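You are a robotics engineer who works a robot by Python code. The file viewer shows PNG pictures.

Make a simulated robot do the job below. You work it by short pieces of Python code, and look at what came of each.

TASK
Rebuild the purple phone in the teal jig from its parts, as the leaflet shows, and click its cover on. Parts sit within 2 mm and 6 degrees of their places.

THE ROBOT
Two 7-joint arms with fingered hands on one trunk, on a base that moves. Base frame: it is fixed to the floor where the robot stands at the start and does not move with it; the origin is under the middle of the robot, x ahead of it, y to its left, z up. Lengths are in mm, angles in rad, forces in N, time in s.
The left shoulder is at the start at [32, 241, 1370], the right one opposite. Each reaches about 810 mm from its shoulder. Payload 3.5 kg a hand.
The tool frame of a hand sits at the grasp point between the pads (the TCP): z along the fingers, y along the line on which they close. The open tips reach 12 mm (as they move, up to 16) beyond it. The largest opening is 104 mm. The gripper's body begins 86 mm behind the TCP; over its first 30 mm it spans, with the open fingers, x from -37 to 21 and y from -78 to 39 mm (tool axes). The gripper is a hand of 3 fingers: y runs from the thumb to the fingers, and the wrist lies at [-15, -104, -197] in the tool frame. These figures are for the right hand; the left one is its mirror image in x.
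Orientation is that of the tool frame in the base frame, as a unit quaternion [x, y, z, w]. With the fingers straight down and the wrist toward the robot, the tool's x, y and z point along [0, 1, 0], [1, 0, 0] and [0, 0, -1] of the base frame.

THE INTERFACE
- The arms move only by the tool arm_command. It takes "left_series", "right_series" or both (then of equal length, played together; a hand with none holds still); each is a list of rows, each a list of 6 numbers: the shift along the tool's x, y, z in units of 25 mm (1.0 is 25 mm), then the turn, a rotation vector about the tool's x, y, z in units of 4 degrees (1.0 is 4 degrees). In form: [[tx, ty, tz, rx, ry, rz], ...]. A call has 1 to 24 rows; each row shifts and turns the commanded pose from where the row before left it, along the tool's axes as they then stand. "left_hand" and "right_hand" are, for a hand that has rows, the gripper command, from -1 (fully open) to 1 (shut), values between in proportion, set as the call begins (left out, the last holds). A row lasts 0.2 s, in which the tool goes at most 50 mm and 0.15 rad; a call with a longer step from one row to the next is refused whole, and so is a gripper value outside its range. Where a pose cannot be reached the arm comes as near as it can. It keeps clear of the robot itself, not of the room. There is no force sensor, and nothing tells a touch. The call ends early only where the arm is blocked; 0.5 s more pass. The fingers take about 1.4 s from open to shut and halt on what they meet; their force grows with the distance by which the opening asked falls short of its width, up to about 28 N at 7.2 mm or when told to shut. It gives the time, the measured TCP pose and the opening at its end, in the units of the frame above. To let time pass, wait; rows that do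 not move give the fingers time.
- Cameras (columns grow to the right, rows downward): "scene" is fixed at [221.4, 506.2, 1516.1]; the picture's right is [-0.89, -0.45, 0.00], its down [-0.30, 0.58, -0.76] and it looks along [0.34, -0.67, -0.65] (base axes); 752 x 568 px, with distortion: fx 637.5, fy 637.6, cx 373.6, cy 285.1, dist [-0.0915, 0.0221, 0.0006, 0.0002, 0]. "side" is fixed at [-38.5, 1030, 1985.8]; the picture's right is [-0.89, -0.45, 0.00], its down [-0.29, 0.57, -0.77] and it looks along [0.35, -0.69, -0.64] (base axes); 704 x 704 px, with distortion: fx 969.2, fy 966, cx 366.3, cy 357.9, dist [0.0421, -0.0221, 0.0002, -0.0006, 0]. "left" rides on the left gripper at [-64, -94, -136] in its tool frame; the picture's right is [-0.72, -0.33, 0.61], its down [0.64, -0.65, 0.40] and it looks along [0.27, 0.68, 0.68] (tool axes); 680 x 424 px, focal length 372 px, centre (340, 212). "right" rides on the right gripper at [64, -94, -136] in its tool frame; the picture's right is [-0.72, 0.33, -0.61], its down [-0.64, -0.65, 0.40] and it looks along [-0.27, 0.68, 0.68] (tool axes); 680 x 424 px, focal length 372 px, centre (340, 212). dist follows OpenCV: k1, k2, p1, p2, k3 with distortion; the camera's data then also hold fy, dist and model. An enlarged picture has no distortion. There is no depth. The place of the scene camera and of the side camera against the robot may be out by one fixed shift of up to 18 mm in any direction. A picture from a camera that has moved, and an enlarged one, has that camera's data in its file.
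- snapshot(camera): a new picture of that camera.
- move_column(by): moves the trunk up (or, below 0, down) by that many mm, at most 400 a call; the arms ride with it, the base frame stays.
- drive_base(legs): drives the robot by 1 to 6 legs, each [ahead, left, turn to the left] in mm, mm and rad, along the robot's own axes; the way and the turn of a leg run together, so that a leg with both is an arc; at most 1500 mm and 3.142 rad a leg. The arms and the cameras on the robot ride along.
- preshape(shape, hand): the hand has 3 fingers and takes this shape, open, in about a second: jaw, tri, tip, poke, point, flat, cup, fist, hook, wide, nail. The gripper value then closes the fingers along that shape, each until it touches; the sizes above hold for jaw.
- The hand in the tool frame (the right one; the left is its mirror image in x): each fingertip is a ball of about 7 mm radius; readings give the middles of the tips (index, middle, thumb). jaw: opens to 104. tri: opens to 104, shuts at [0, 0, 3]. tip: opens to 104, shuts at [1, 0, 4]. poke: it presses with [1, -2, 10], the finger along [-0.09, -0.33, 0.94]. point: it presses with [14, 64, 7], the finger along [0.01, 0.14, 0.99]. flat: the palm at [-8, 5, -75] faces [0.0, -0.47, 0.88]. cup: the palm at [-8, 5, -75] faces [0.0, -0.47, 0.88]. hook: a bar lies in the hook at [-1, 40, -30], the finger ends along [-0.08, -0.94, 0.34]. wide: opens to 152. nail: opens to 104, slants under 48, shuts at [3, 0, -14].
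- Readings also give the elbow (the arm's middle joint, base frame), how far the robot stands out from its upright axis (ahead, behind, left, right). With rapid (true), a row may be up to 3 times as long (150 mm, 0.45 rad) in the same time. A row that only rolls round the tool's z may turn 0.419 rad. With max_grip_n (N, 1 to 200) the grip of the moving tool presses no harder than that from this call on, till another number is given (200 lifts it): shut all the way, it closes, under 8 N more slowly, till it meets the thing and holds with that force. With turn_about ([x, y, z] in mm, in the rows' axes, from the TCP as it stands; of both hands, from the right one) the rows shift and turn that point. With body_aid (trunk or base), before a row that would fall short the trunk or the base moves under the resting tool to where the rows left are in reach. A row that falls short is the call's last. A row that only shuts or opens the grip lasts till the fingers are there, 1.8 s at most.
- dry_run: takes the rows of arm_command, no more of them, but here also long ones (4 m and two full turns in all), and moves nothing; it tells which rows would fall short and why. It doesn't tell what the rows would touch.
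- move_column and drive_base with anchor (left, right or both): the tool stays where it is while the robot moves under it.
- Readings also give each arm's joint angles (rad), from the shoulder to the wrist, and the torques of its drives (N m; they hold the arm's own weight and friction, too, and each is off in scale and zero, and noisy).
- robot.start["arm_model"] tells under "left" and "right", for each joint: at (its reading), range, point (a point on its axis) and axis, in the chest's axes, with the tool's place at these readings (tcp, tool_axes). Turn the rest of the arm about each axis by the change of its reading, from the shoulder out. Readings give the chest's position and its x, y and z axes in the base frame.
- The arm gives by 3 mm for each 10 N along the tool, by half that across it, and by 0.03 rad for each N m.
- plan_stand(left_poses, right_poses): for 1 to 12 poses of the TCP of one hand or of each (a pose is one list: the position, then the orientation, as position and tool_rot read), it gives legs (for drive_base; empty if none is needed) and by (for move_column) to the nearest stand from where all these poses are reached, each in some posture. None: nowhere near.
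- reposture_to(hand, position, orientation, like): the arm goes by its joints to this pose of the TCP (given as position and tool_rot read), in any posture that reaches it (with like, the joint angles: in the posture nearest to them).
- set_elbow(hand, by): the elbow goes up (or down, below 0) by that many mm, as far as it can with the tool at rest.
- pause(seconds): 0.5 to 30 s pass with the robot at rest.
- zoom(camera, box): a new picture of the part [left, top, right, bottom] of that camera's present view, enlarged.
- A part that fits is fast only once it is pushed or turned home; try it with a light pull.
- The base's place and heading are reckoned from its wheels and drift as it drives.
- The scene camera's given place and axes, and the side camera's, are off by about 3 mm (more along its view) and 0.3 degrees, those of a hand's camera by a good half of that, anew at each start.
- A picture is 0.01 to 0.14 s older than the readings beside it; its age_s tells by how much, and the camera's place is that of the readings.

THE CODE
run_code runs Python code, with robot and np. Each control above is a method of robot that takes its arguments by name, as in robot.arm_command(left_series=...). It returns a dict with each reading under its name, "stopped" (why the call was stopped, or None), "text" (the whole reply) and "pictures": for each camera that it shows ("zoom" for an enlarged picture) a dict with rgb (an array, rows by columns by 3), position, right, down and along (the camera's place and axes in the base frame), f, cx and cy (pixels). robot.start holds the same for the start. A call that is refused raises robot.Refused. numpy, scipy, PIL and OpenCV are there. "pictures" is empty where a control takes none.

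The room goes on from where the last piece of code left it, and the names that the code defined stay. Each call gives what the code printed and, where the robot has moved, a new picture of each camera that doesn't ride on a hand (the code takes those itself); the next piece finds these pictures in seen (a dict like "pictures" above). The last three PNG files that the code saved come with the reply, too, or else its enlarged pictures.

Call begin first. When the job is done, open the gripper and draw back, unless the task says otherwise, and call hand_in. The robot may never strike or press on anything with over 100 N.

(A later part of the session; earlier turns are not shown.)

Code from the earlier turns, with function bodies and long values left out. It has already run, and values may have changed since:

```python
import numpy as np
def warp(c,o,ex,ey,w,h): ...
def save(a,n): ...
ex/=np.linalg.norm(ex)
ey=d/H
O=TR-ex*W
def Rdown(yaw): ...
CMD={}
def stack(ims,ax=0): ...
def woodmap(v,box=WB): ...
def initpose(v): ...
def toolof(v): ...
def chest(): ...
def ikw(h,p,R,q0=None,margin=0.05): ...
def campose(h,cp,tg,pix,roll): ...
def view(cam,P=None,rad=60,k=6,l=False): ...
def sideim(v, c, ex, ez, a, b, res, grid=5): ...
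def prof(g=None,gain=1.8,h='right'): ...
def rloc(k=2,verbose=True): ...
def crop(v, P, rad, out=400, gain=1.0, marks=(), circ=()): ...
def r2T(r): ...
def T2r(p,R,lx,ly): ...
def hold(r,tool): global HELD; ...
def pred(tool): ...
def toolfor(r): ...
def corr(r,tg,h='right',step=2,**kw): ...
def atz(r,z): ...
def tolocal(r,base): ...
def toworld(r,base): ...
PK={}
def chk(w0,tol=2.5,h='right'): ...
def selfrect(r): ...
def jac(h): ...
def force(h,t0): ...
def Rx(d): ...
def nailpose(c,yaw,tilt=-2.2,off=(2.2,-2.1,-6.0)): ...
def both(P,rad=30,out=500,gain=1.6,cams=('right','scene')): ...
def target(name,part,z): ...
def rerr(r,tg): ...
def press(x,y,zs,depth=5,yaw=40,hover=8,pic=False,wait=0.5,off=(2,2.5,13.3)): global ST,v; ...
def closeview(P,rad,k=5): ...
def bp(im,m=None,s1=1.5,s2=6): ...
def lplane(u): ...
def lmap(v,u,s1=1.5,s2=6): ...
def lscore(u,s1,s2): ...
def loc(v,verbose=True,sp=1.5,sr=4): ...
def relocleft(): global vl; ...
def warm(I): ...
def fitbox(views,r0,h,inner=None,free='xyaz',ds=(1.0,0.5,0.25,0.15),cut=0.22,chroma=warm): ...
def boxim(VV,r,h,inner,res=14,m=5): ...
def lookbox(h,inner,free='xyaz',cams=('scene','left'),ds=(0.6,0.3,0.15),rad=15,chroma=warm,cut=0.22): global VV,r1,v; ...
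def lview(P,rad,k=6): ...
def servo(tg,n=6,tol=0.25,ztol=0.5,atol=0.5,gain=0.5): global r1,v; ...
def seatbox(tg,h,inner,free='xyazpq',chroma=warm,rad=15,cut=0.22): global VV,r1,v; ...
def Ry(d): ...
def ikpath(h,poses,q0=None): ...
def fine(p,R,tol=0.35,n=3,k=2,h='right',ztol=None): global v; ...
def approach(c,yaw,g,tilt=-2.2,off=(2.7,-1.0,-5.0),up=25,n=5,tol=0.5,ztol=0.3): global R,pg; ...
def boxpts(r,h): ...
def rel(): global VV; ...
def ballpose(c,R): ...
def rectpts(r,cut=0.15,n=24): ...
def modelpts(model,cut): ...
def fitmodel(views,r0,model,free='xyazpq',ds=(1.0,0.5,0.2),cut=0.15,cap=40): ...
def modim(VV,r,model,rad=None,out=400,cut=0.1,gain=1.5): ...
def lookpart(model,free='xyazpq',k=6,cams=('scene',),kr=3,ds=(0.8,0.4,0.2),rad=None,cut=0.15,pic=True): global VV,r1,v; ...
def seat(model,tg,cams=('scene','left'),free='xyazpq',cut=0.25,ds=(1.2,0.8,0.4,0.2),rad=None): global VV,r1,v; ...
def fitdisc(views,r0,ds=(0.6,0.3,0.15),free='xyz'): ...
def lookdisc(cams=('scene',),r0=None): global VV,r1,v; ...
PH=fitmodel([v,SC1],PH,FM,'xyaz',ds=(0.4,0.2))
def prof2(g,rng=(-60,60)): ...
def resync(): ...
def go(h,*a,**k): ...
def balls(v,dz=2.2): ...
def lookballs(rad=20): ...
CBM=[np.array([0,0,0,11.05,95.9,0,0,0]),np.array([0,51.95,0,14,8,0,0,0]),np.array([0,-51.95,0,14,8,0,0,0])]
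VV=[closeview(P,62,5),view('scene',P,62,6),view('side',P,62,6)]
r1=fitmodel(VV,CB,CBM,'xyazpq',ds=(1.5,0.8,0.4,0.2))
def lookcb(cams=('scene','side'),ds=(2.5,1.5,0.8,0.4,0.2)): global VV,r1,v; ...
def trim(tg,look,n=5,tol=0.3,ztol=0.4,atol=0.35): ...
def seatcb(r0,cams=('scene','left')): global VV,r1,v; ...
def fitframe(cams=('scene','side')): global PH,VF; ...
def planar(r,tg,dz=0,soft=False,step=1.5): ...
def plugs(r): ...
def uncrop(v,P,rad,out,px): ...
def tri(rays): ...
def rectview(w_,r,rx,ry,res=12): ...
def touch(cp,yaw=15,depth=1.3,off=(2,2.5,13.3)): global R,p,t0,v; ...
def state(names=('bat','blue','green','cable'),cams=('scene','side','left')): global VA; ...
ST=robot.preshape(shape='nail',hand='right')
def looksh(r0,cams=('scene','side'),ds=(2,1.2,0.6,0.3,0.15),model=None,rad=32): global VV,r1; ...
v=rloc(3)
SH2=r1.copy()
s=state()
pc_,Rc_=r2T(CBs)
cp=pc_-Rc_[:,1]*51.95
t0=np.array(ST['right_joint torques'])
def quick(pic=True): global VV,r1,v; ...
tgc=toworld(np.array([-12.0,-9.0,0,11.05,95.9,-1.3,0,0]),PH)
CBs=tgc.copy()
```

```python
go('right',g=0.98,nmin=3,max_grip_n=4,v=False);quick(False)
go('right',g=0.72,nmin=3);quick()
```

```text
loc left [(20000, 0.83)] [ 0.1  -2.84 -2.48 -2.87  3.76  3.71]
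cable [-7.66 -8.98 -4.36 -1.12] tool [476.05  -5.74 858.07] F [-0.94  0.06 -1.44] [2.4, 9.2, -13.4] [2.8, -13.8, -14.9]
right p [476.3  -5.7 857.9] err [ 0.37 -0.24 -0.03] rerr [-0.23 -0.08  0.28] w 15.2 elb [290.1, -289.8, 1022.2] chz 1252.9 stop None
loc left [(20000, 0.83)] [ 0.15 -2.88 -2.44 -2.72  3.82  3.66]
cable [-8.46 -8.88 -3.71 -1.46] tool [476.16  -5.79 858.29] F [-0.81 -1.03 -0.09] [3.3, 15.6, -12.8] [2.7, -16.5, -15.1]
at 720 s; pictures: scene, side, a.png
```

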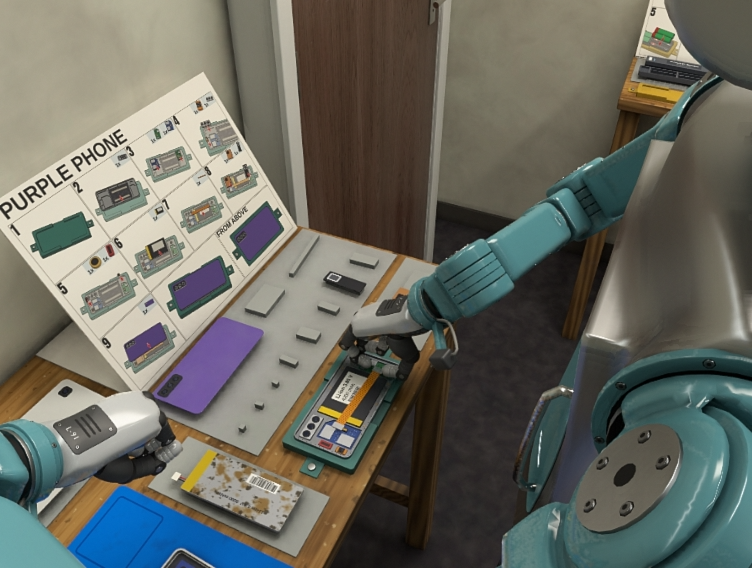

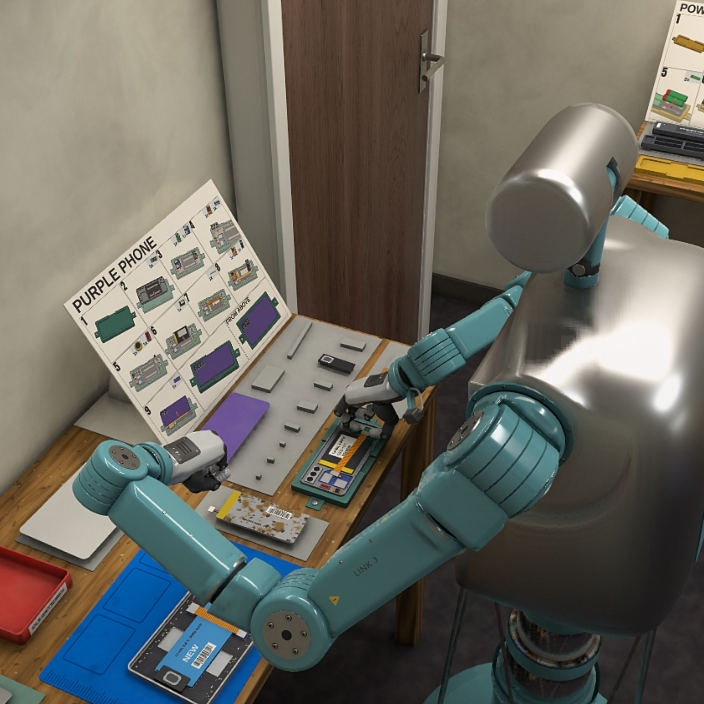

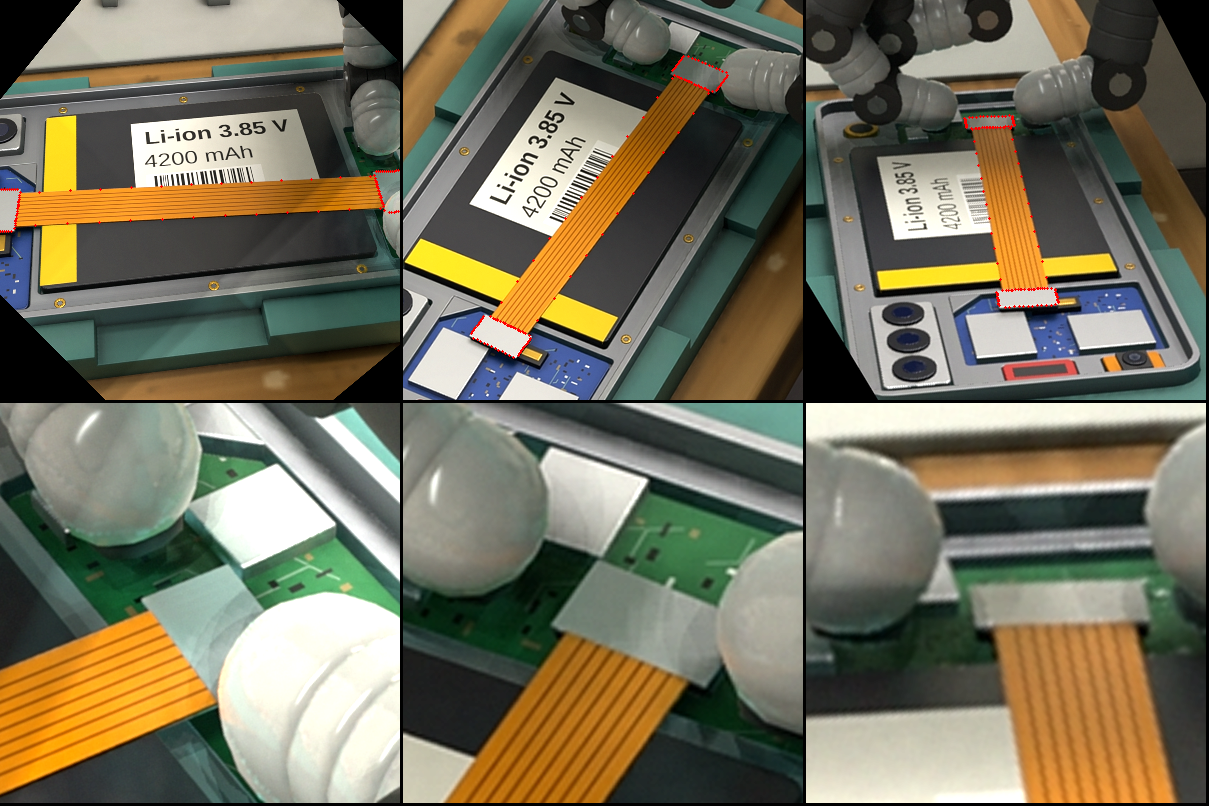

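```python
CBs=r1.copy()
go('right',CMD['right'][0]+[0,0,-0.6],v=False)
go('right',g=0.98,nmin=4,max_grip_n=5,v=False);quick(False);CBs=r1.copy()
tgo=toworld(np.array([-12.0,-12.5,0,11.05,95.9,-1.3,0,0]),PH)
go('right',CMD['right'][0]+[0.2,-3.6,0.3],step=1.5,v=False)
CBs[1]-=3.5;quick(False)
planar(r1,tgo);CBs=tgo.copy();quick()
for i in range(3):
    l=tolocal(r1,PH)
    if abs(l[0]+12)<0.4 and abs(l[2])<0.35: break
    planar(r1,tgo,soft=True);quick()
```

```text
loc left [(20000, 0.82)] [ 0.1  -2.84 -2.45 -2.78  3.81  3.7 ]
cable [-6.32 -8.78 -5.6  -1.35] tool [475.97  -5.8  858.09] F [-1.62 -0.37 -1.17] [2.9, 9.9, -12.9] [3.5, -13.6, -15.5]
loc left [(20000, 0.83)] [ 0.1  -2.87 -2.45 -2.94  3.62  3.71]
cable [ -6.42 -12.56  -5.69  -1.31] tool [476.23  -9.7  857.6 ] F [-0.31  0.31 -0.18] [2.9, 9.9, -12.9] [3.5, -13.6, -15.5]
loc left [(20000, 0.83)] [ 0.07 -2.9  -2.47 -2.86  3.7   3.68]
cable [-11.39 -12.33  -0.68  -1.33] tool [476.07  -9.63 857.45] F [-1.1   0.73 -0.4 ] [2.9, 9.9, -12.9] [3.5, -13.6, -15.5]
loc left [(20000, 0.83)] [ 0.15 -2.81 -2.46 -2.94  3.72  3.67]
cable [-12.85 -12.41   0.2   -1.32] tool [475.23  -9.76 857.89] F [-0.39  0.97 -1.48] [2.9, 9.9, -12.9] [3.5, -13.6, -15.5]
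loc left [(20000, 0.83)] [ 0.02 -2.87 -2.47 -2.93  3.48  3.72]
cable [-12.79 -12.58  -0.01  -1.36] tool [475.11  -9.92 857.88] F [-0.97 -0.39 -1.22] [2.9, 9.9, -12.9] [3.5, -13.6, -15.5]
loc left [(20000, 0.84)] [ 0.05 -2.86 -2.45 -2.82  3.63  3.74]
cable [-12.11 -12.12  -0.01  -1.33] tool [475.8   -9.44 857.91] F [-2.26 -0.95 -0.6 ] [2.9, 9.9, -12.9] [3.5, -13.6, -15.5]
at 725 s; pictures: scene, side, a.png
```

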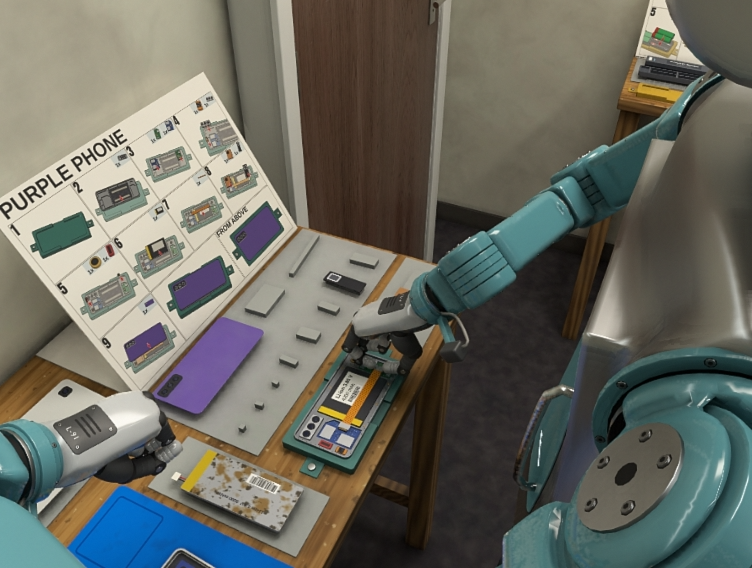

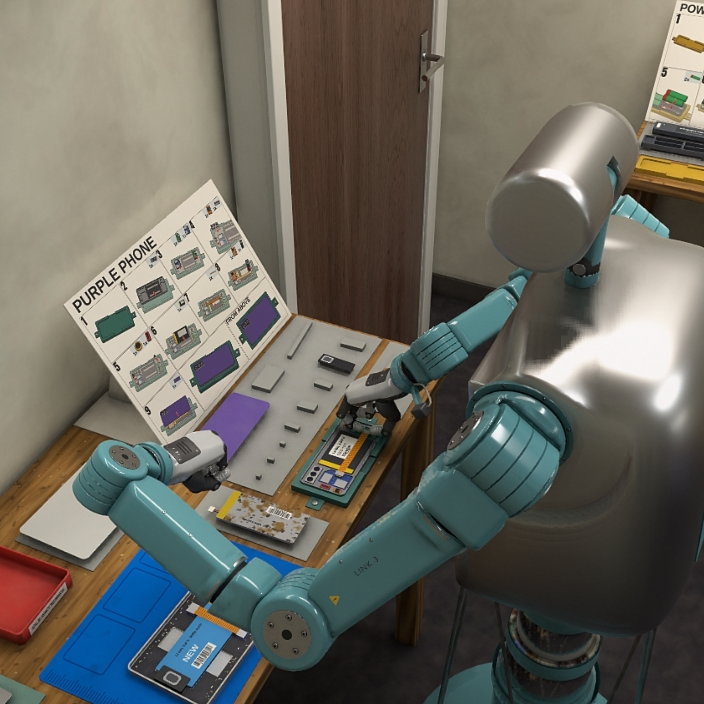

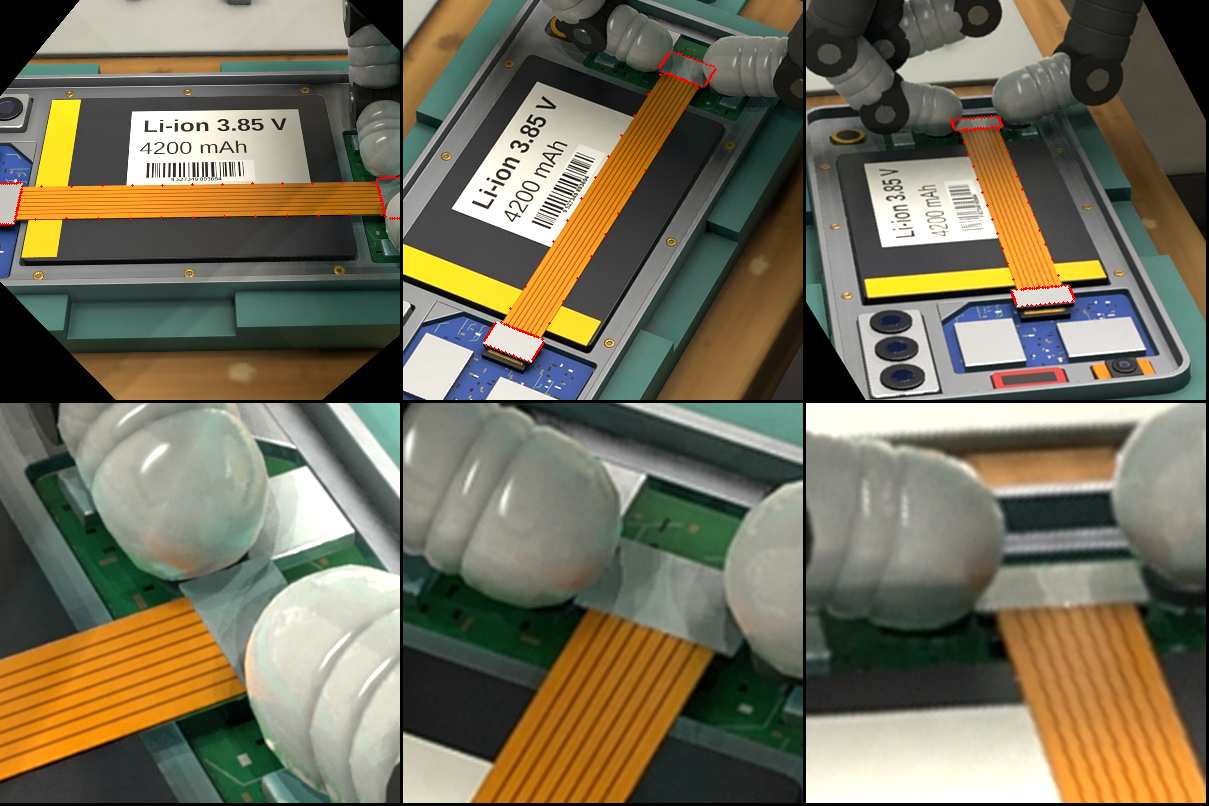

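```python
planar(r1,tgc,dz=-0.5,step=1.6);CBs=tgc.copy();quick()
for i in range(2):
    l=tolocal(r1,PH)
    if abs(l[0]+12)<0.5 and abs(l[1]+9)<0.5 and abs(l[2])<0.5: break
    planar(r1,tgc,soft=True);quick()
```

```text
loc left [(20000, 0.83)] [ 0.14 -2.9  -2.45 -2.66  3.64  3.64]
cable [-11.48 -10.44   0.21  -1.28] tool [476.6   -7.7  857.62] F [-3.45 -2.26  2.07] [2.9, 9.9, -12.9] [3.5, -13.6, -15.5]
loc left [(20000, 0.83)] [ 0.1  -2.87 -2.54 -2.81  3.5   3.77]
cable [-11.7   -9.15   0.08  -1.19] tool [476.22  -6.51 857.66] F [-1.23 -1.41  1.2 ] [2.9, 9.9, -12.9] [3.5, -13.6, -15.5]
at 727 s; pictures: scene, side, a.png
```

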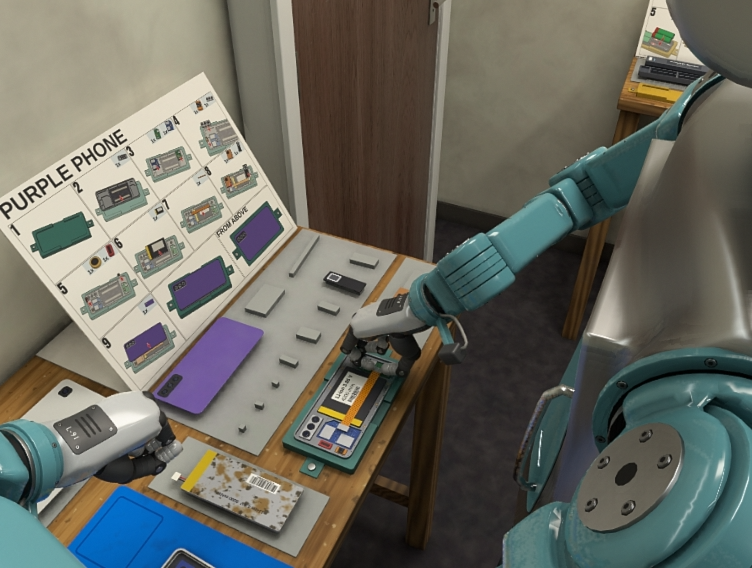

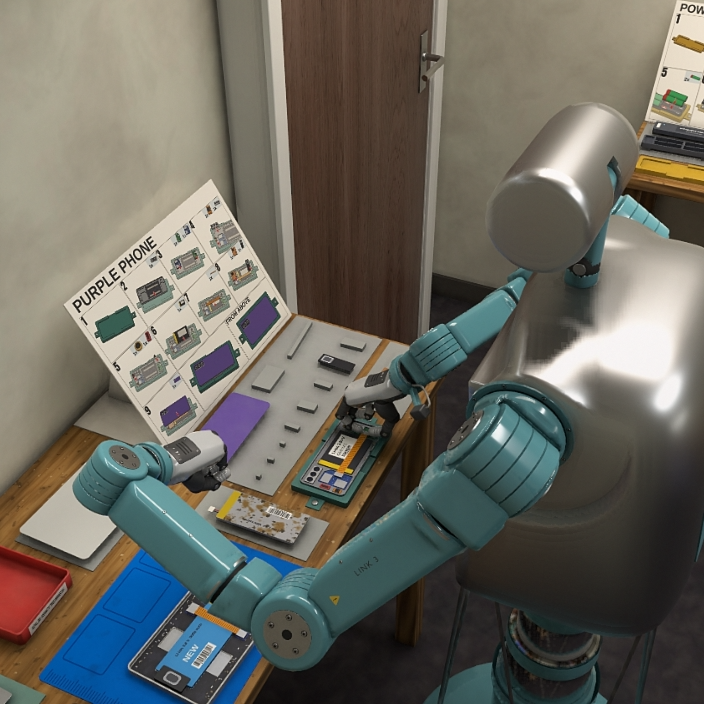

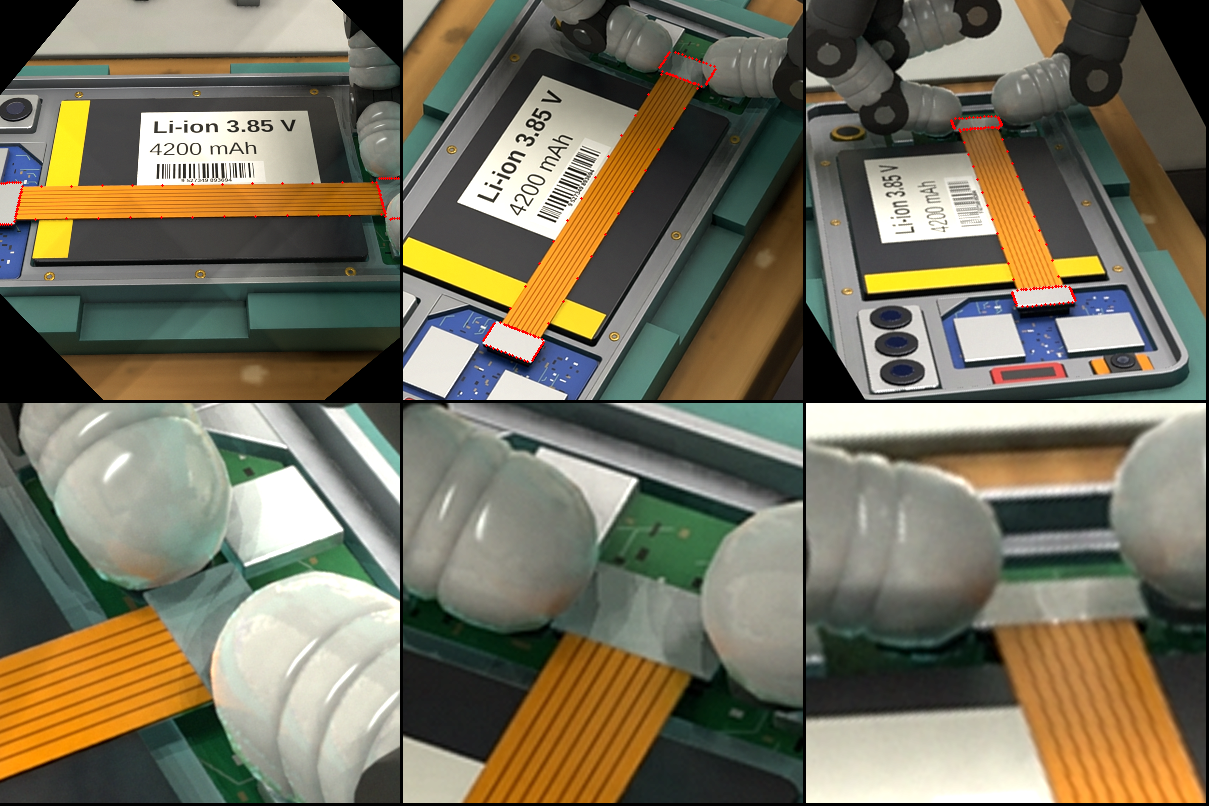

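```python
go('right',g=0.72,nmin=3);fitframe();quick()
```

```text
right p [478.9  -6.2 857.6] err [ 2.39 -1.22  0.47] rerr [-0.    0.07  0.02] w 15.7 elb [293.9, -304.6, 1034.0] chz 1254.2 stop None
frame [483.24  58.54   2.6   76.67 163.65 864.4    0.     0.  ] was [483.28  58.25   2.64  76.67 163.65 864.4    0.     0.  ]
loc left [(20000, 0.85)] [ 0.13 -2.8  -2.51 -2.89  3.7   3.66]
cable [-11.9   -9.07   0.09  -1.17] tool [476.69  -6.33 857.96] F [-0.43 -0.26  1.51] [3.5, 13.9, -13.4] [2.8, -16.7, -16.0]
at 728 s; pictures: scene, side, a.png
```

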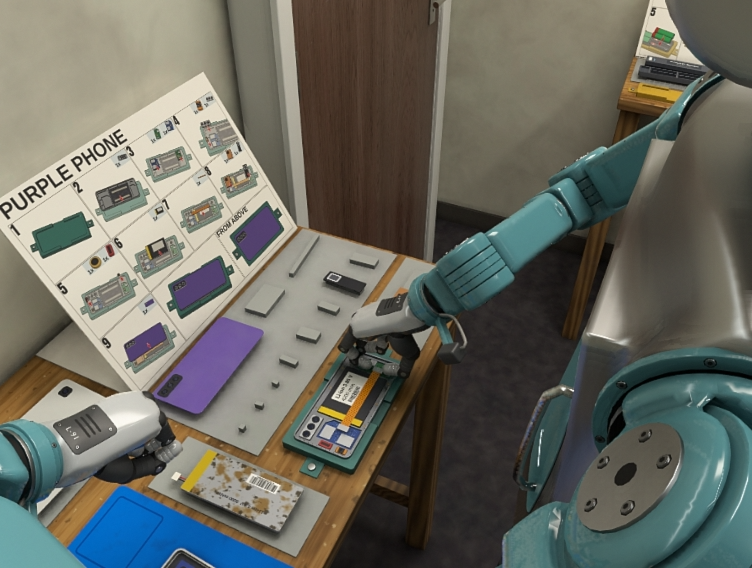

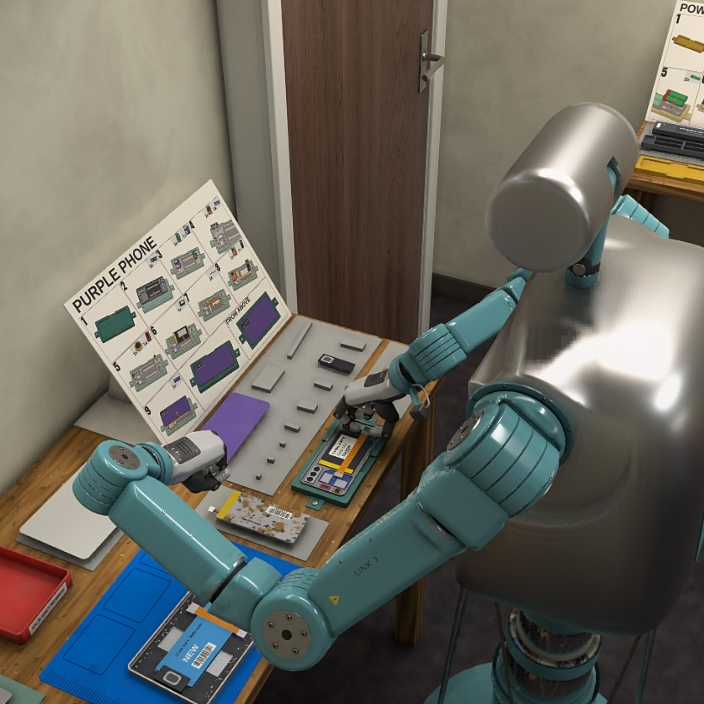

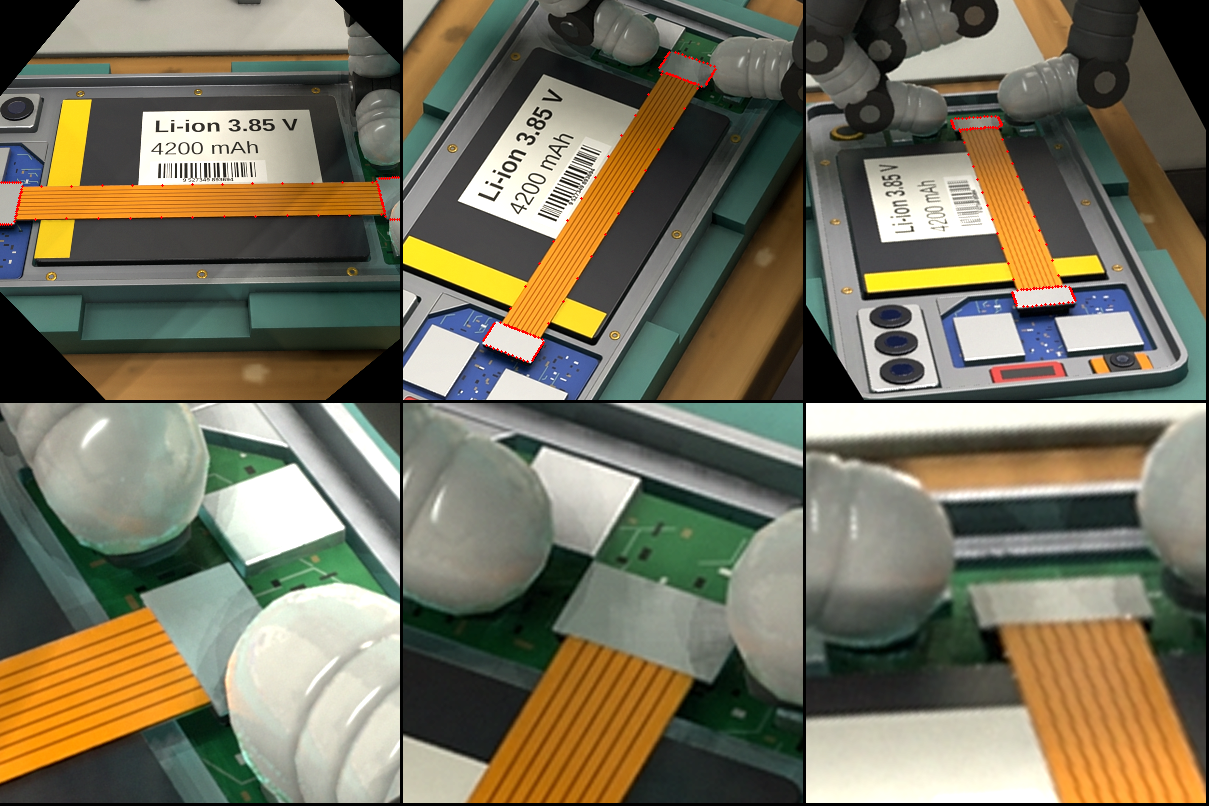

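```python
resync()
go('right',CMD['right'][0]+[0,0,8],step=2,v=False)
go('right',CMD['right'][0]+[0,0,35],step=12,v=False)
ST=robot.preshape(shape='poke',hand='right')
CBs=toworld(np.array([-11.95,-9.05,0.09,11.05,95.9,-1.2,0,0]),PH)
pc_,Rc_=r2T(CBs)
for s_ in (-1,1):
    cp=pc_+s_*Rc_[:,1]*51.95
    press(cp[0],cp[1],863.2,depth=4,yaw=15,pic=(s_==1))
    go('right',CMD['right'][0]+[0,0,10],step=10,v=False)
go('right',[520,-60,930],Rdown(40),step=25,v=False)
s=state()
```

```text
press at 474.16042159929395 -2.932359042384185 tool-contact [ 1.8   0.35 -1.51] F [-0.23 -2.08  8.25] [2.4, -1.4, 1.7]
press at 469.2760635118119 100.85277017212925 tool-contact [ 1.13  0.38 -0.97] F [ 0.76 -2.56  6.24] [2.2, 0.3, 3.3]
loc left [(20000, 0.81)] [ 0.02 -2.9  -2.45 -2.69  3.46  3.63]
frame [483.38  58.45   2.69  76.67 163.65 864.4    0.     0.  ] was [483.24  58.54   2.6   76.67 163.65 864.4    0.     0.  ]
loc left [(20000, 0.83)] [-0.36 -2.99 -2.53 -1.77 -0.3   4.54]
bat [-0.24 -9.23  0.18]
blue [-10.41  51.38   0.23]
green [ -7.63 -65.34   0.03]
cable [-11.99  -8.97   0.  ]
at 747 s; pictures: scene, side, a.png
```

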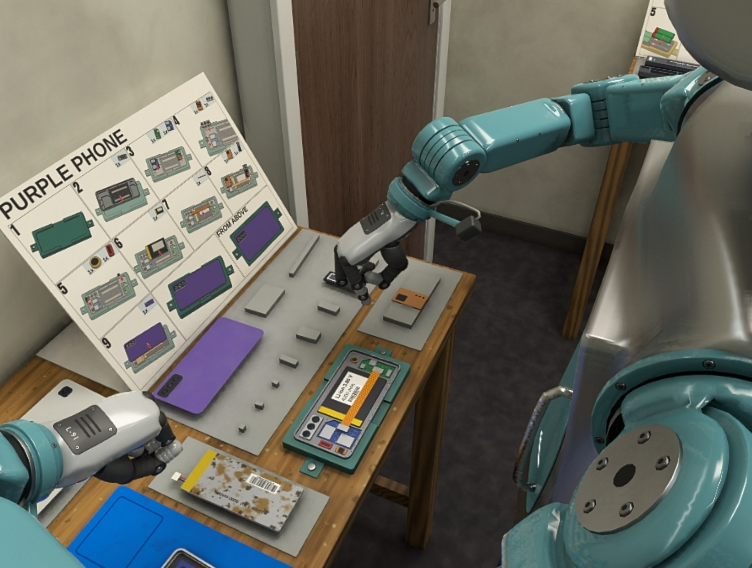

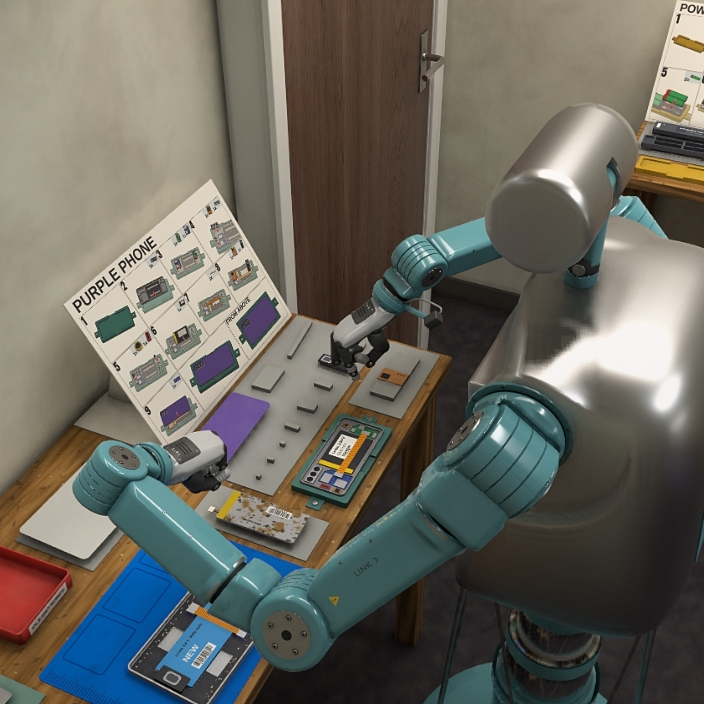

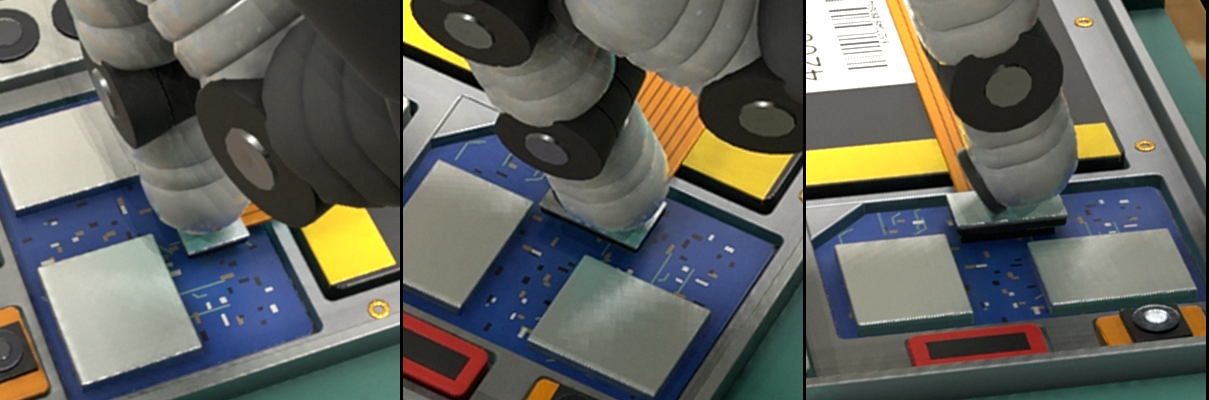

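```python
CBs=s['cable']
P8=O+ex*378+ey*172;P9=O+ex*62+ey*262;print(P8,P9)
def leafr(u0,v0,u1,v1,res):
    global v
    v=rloc(2,False);Pc=O+ex*(u0+u1)/2+ey*(v0+v1)/2
    w_=closeview(Pc,(u1-u0)*0.62,6)
    return warp(w_,O+ex*u0+ey*v0,ex/res,ey/res,int((u1-u0)*res),int((v1-v0)*res))
go('right',[680,-215,990],Rdown(0)@Rx(15),step=30,v=False)
L8=leafr(323,140,432,205,13);save(np.clip(L8*1.3,0,255).astype(np.uint8),'a.png')
go('right',[640,60,945],Rdown(15)@Rx(15),step=35,v=False)
L9=leafr(8,228,117,293,13);save(np.clip(L9*1.3,0,255).astype(np.uint8),'b.png')
```

```text
[ 834.32 -205.59  960.16] [770.77 107.17 882.05]
at 751 s; pictures: scene, side, a.png, b.png
```

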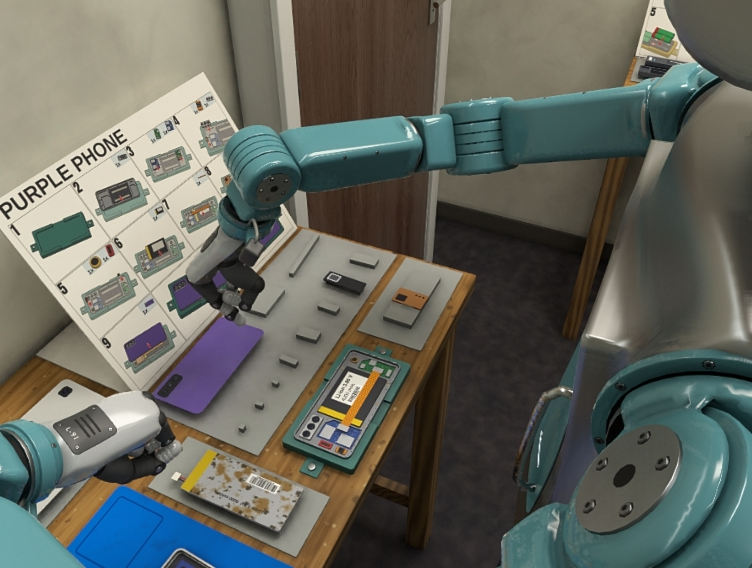

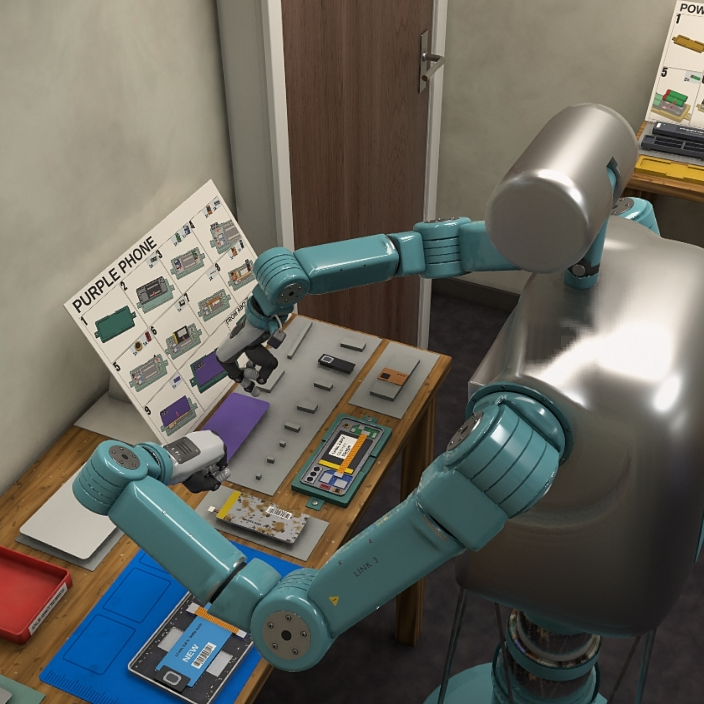

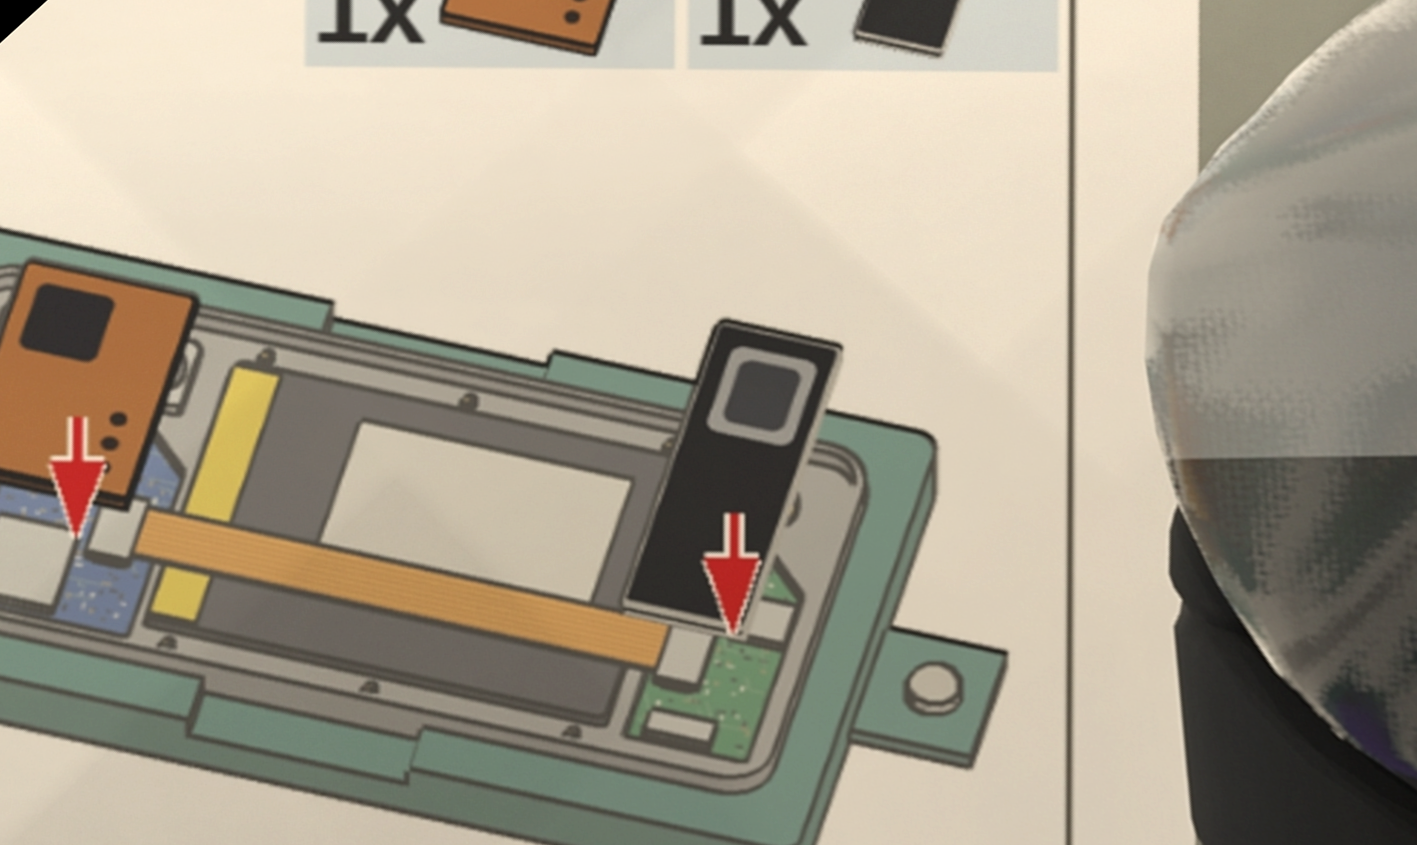

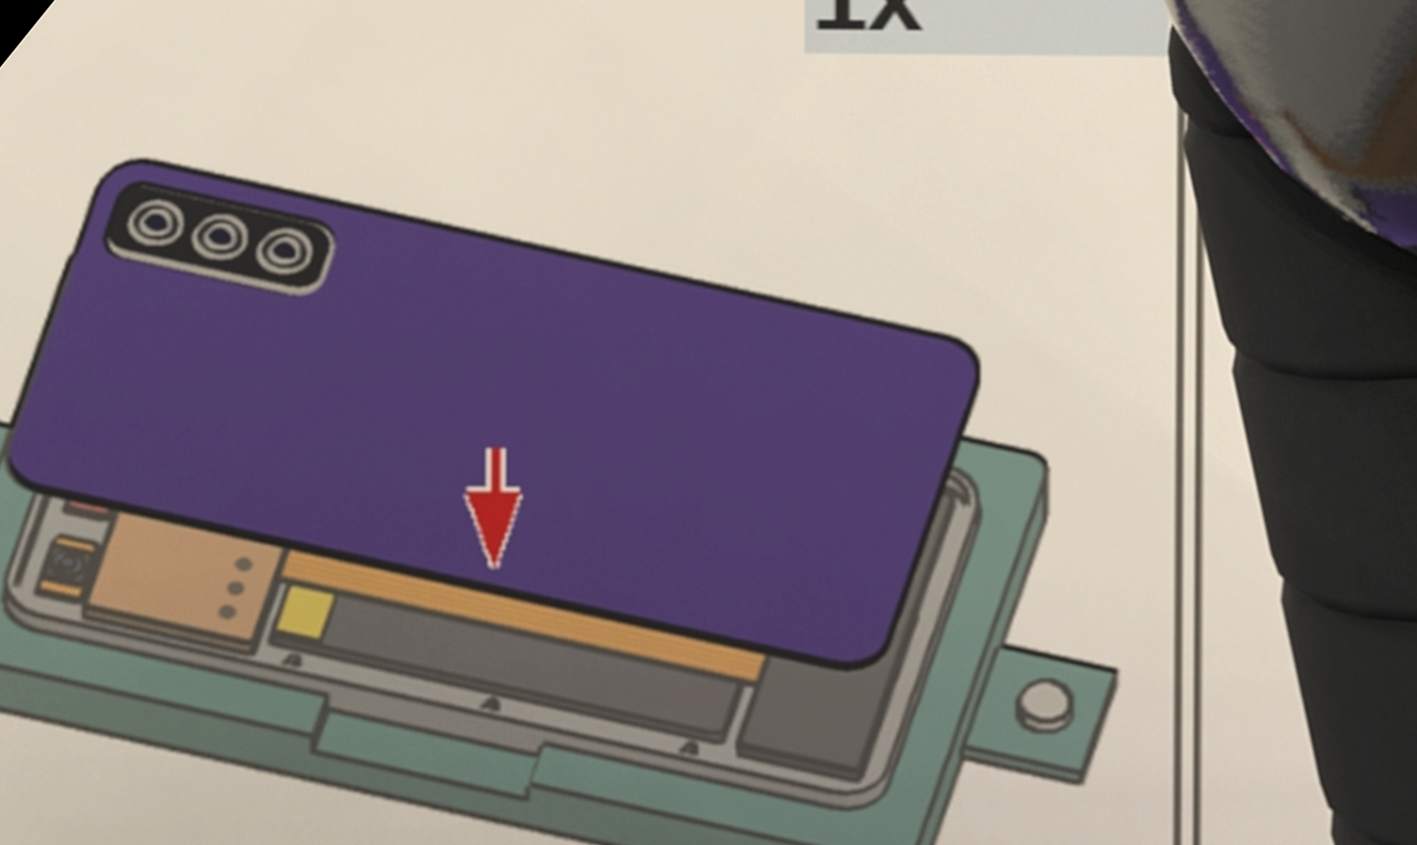

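```python
print(PK)
PK['shield']=np.array([-10.6,50.9,0,47.8,31.9,-0.6,0,0]);PK['speaker']=np.array([0,-66.3,0,66,24,-0.5,0,0])
go('right',[560,-60,945],Rdown(50),step=30,v=False)
ST=robot.preshape(shape='nail',hand='right')
go('right',[520,-200,915],Rdown(90),step=25,g=0.36,max_grip_n=5,v=False)
v=rloc(3);resync()
looksh(SH2,ds=(0.8,0.4,0.2));SH2=r1.copy()
```

```text
{'cam': array([24.24, 57.42,  0.  , 15.85, 36.51, -3.51,  0.  ,  0.  ]), 'blue': array([-10.62,  50.93,   0.  ,  46.36,  31.58,  -3.51,   0.  ,   0.  ]), 'ear': array([-3.27, 72.26,  0.  , 16.7 ,  8.91, -3.51,  0.  ,  0.  ]), 'fcam': array([-24.19,  72.26,   0.  ,  13.77,   8.89,  -3.51,   0.  ,   0.  ]), 'bay': array([ 0.  , -8.78,  0.  , 60.  , 84.41, -3.51,  0.  ,  0.  ]), 'green': array([ -8.05, -65.43,   0.  ,  46.3 ,  22.61,  -3.51,   0.  ,   0.  ]), 'motor': array([ 25.15, -65.37,   0.  ,  10.66,  10.58,  -3.51,   0.  ,   0.  ])}
loc right [(20000, 0.94)] [ 1.18 -0.39  0.34  1.06  1.71 -1.2 ]
true tool [ 522.06 -198.62  914.93] vs cmd [ 2.06  1.38 -0.07] rot [ 0.06 -0.13  0.05]
from [ 496.23 -153.11    0.82   47.8    31.9   863.15   -0.23    0.01] 
fit  [ 496.17 -153.01    0.89   47.8    31.9   863.26   -0.21   -0.  ]
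at 756 s; pictures: scene, side, a.png
```

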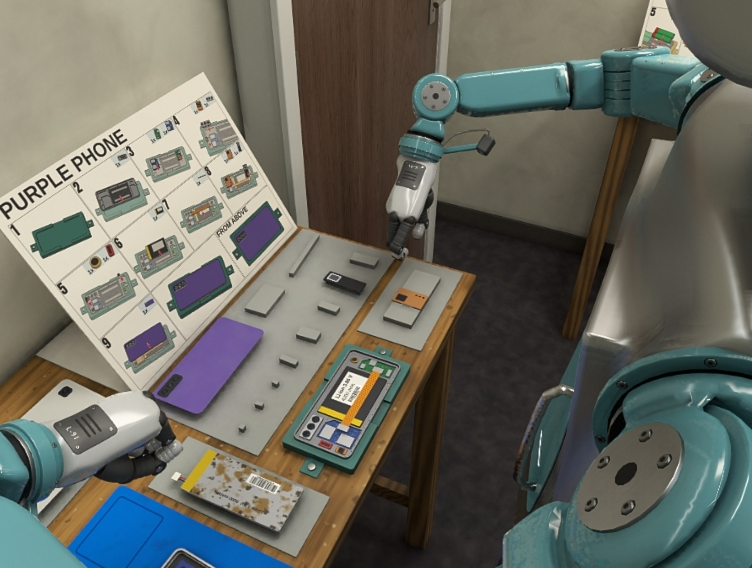

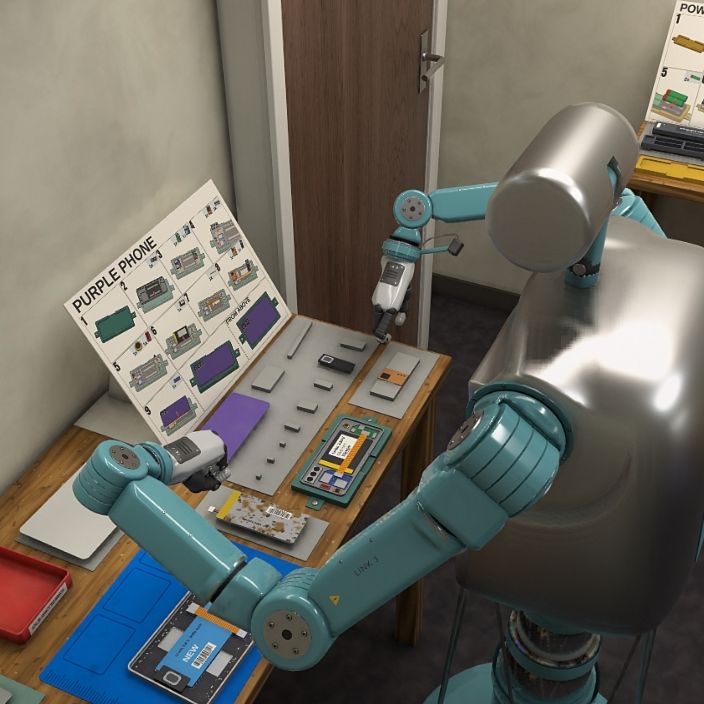

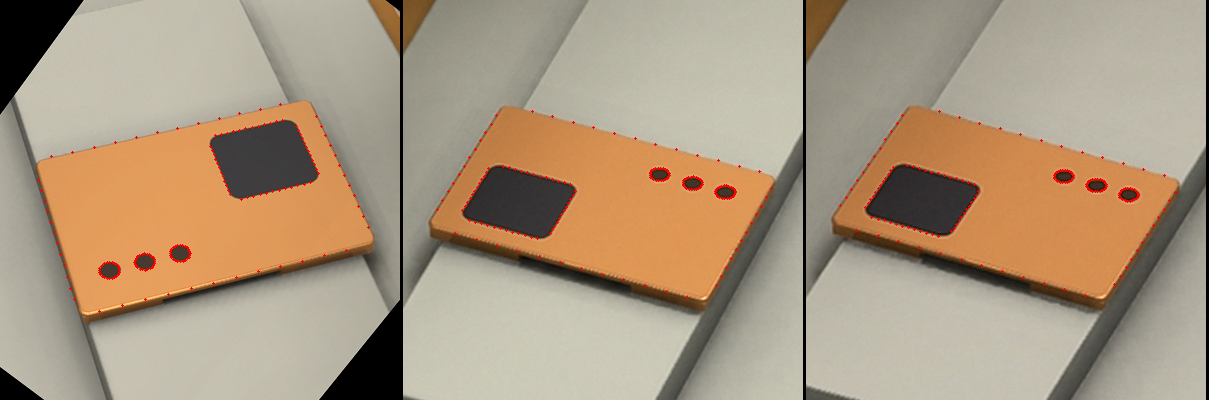

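```python
p_,R_=r2T(SH2);c=p_+R_@np.array([12.8,0,0])
approach([c[0],c[1],861.35],SH2[2]+90,0.36,tilt=-2.8,off=(2.4,-1.2,-5),up=25,n=4,tol=0.6,ztol=0.3)
go('right',g=0.65,nmin=5,max_grip_n=5);print(ST['right_fingertips'])
v=rloc(3);looksh(SH2);hold(r1,toolof(v))
go('right',CMD['right'][0]+[0,0,8],step=2.5);print(ST['right_fingertips'])
v=rloc(3);looksh(pred(toolof(v)),ds=(3,2,1.2,0.6,0.3,0.15));hold(r1,toolof(v))
```

```text
fine err [ 1.67 -0.45 -1.71] [ 0.2  -0.2  -0.36]
fine err [-0.45 -0.52  0.64] [ 0.16 -0.22 -0.38]
fine err [-0.79 -0.42 -0.06] [ 0.18 -0.22 -0.32]
fine err [ 0.19 -0.05 -1.11] [ 0.19 -0.16 -0.34]
fine err [-0.32  0.64 -0.17] [ 0.19 -0.18  0.18]
fine err [-0.1   0.34 -0.01] [ 0.18 -0.16  0.17]
right p [ 510.2 -151.4  856.4] err [-1.91  0.09  0.33] rerr [-0.28  0.21  0.05] w 34.2 elb [288.5, -390.5, 1122.6] chz 1253.7 stop None
[[2.6, 24.6, -14.4], [-8.8, -4.3, -46.9], [0.8, -25.1, -15.2]]
right p [ 510.2 -151.4  856.7] err [-1.91  0.09  0.63] rerr [-0.28  0.21  0.05] w 26.6 elb [288.5, -390.5, 1122.6] chz 1253.7 stop None
[[2.9, 20.4, -12.4], [-8.9, -3.5, -55.8], [1.6, -22.0, -14.8]]
loc right [(20000, 0.96)] [ 1.11 -0.36 -0.19  1.52  0.2  -1.2 ]
true tool [ 511.41 -151.64  856.65] vs cmd [-0.7  -0.15  0.58] rot [-0.19  0.22 -0.02]
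from [ 496.17 -153.01    0.89   47.8    31.9   863.26   -0.21   -0.  ] 
fit  [ 495.96 -152.34    1.01   47.8    31.9   863.22   -0.32    0.04]
held at [15.48 -0.2  -6.53]
right p [ 512.2 -152.3  864.6] err [ 0.09 -0.81  0.53] rerr [-0.28  0.32  0.05] w 26.6 elb [289.0, -392.1, 1126.4] chz 1253.7 stop None
[[2.9, 20.4, -12.4], [-9.1, -3.3, -57.4], [1.6, -22.0, -14.8]]
loc right [(20000, 0.96)] [-1.12  0.79 -1.17  1.45 -1.61 -1.39]
true tool [ 511.43 -151.41  863.68] vs cmd [-0.67  0.08 -0.39] rot [-0.2   0.23 -0.03]
from [ 495.99 -152.11    1.     47.8    31.9   870.26   -0.33    0.05] 
fit  [ 495.94 -152.11    0.89   47.8    31.9   870.23   -0.33   -0.01]
held at [15.52 -0.2  -6.5 ]
at 764 s; pictures: scene, side, a.png
```

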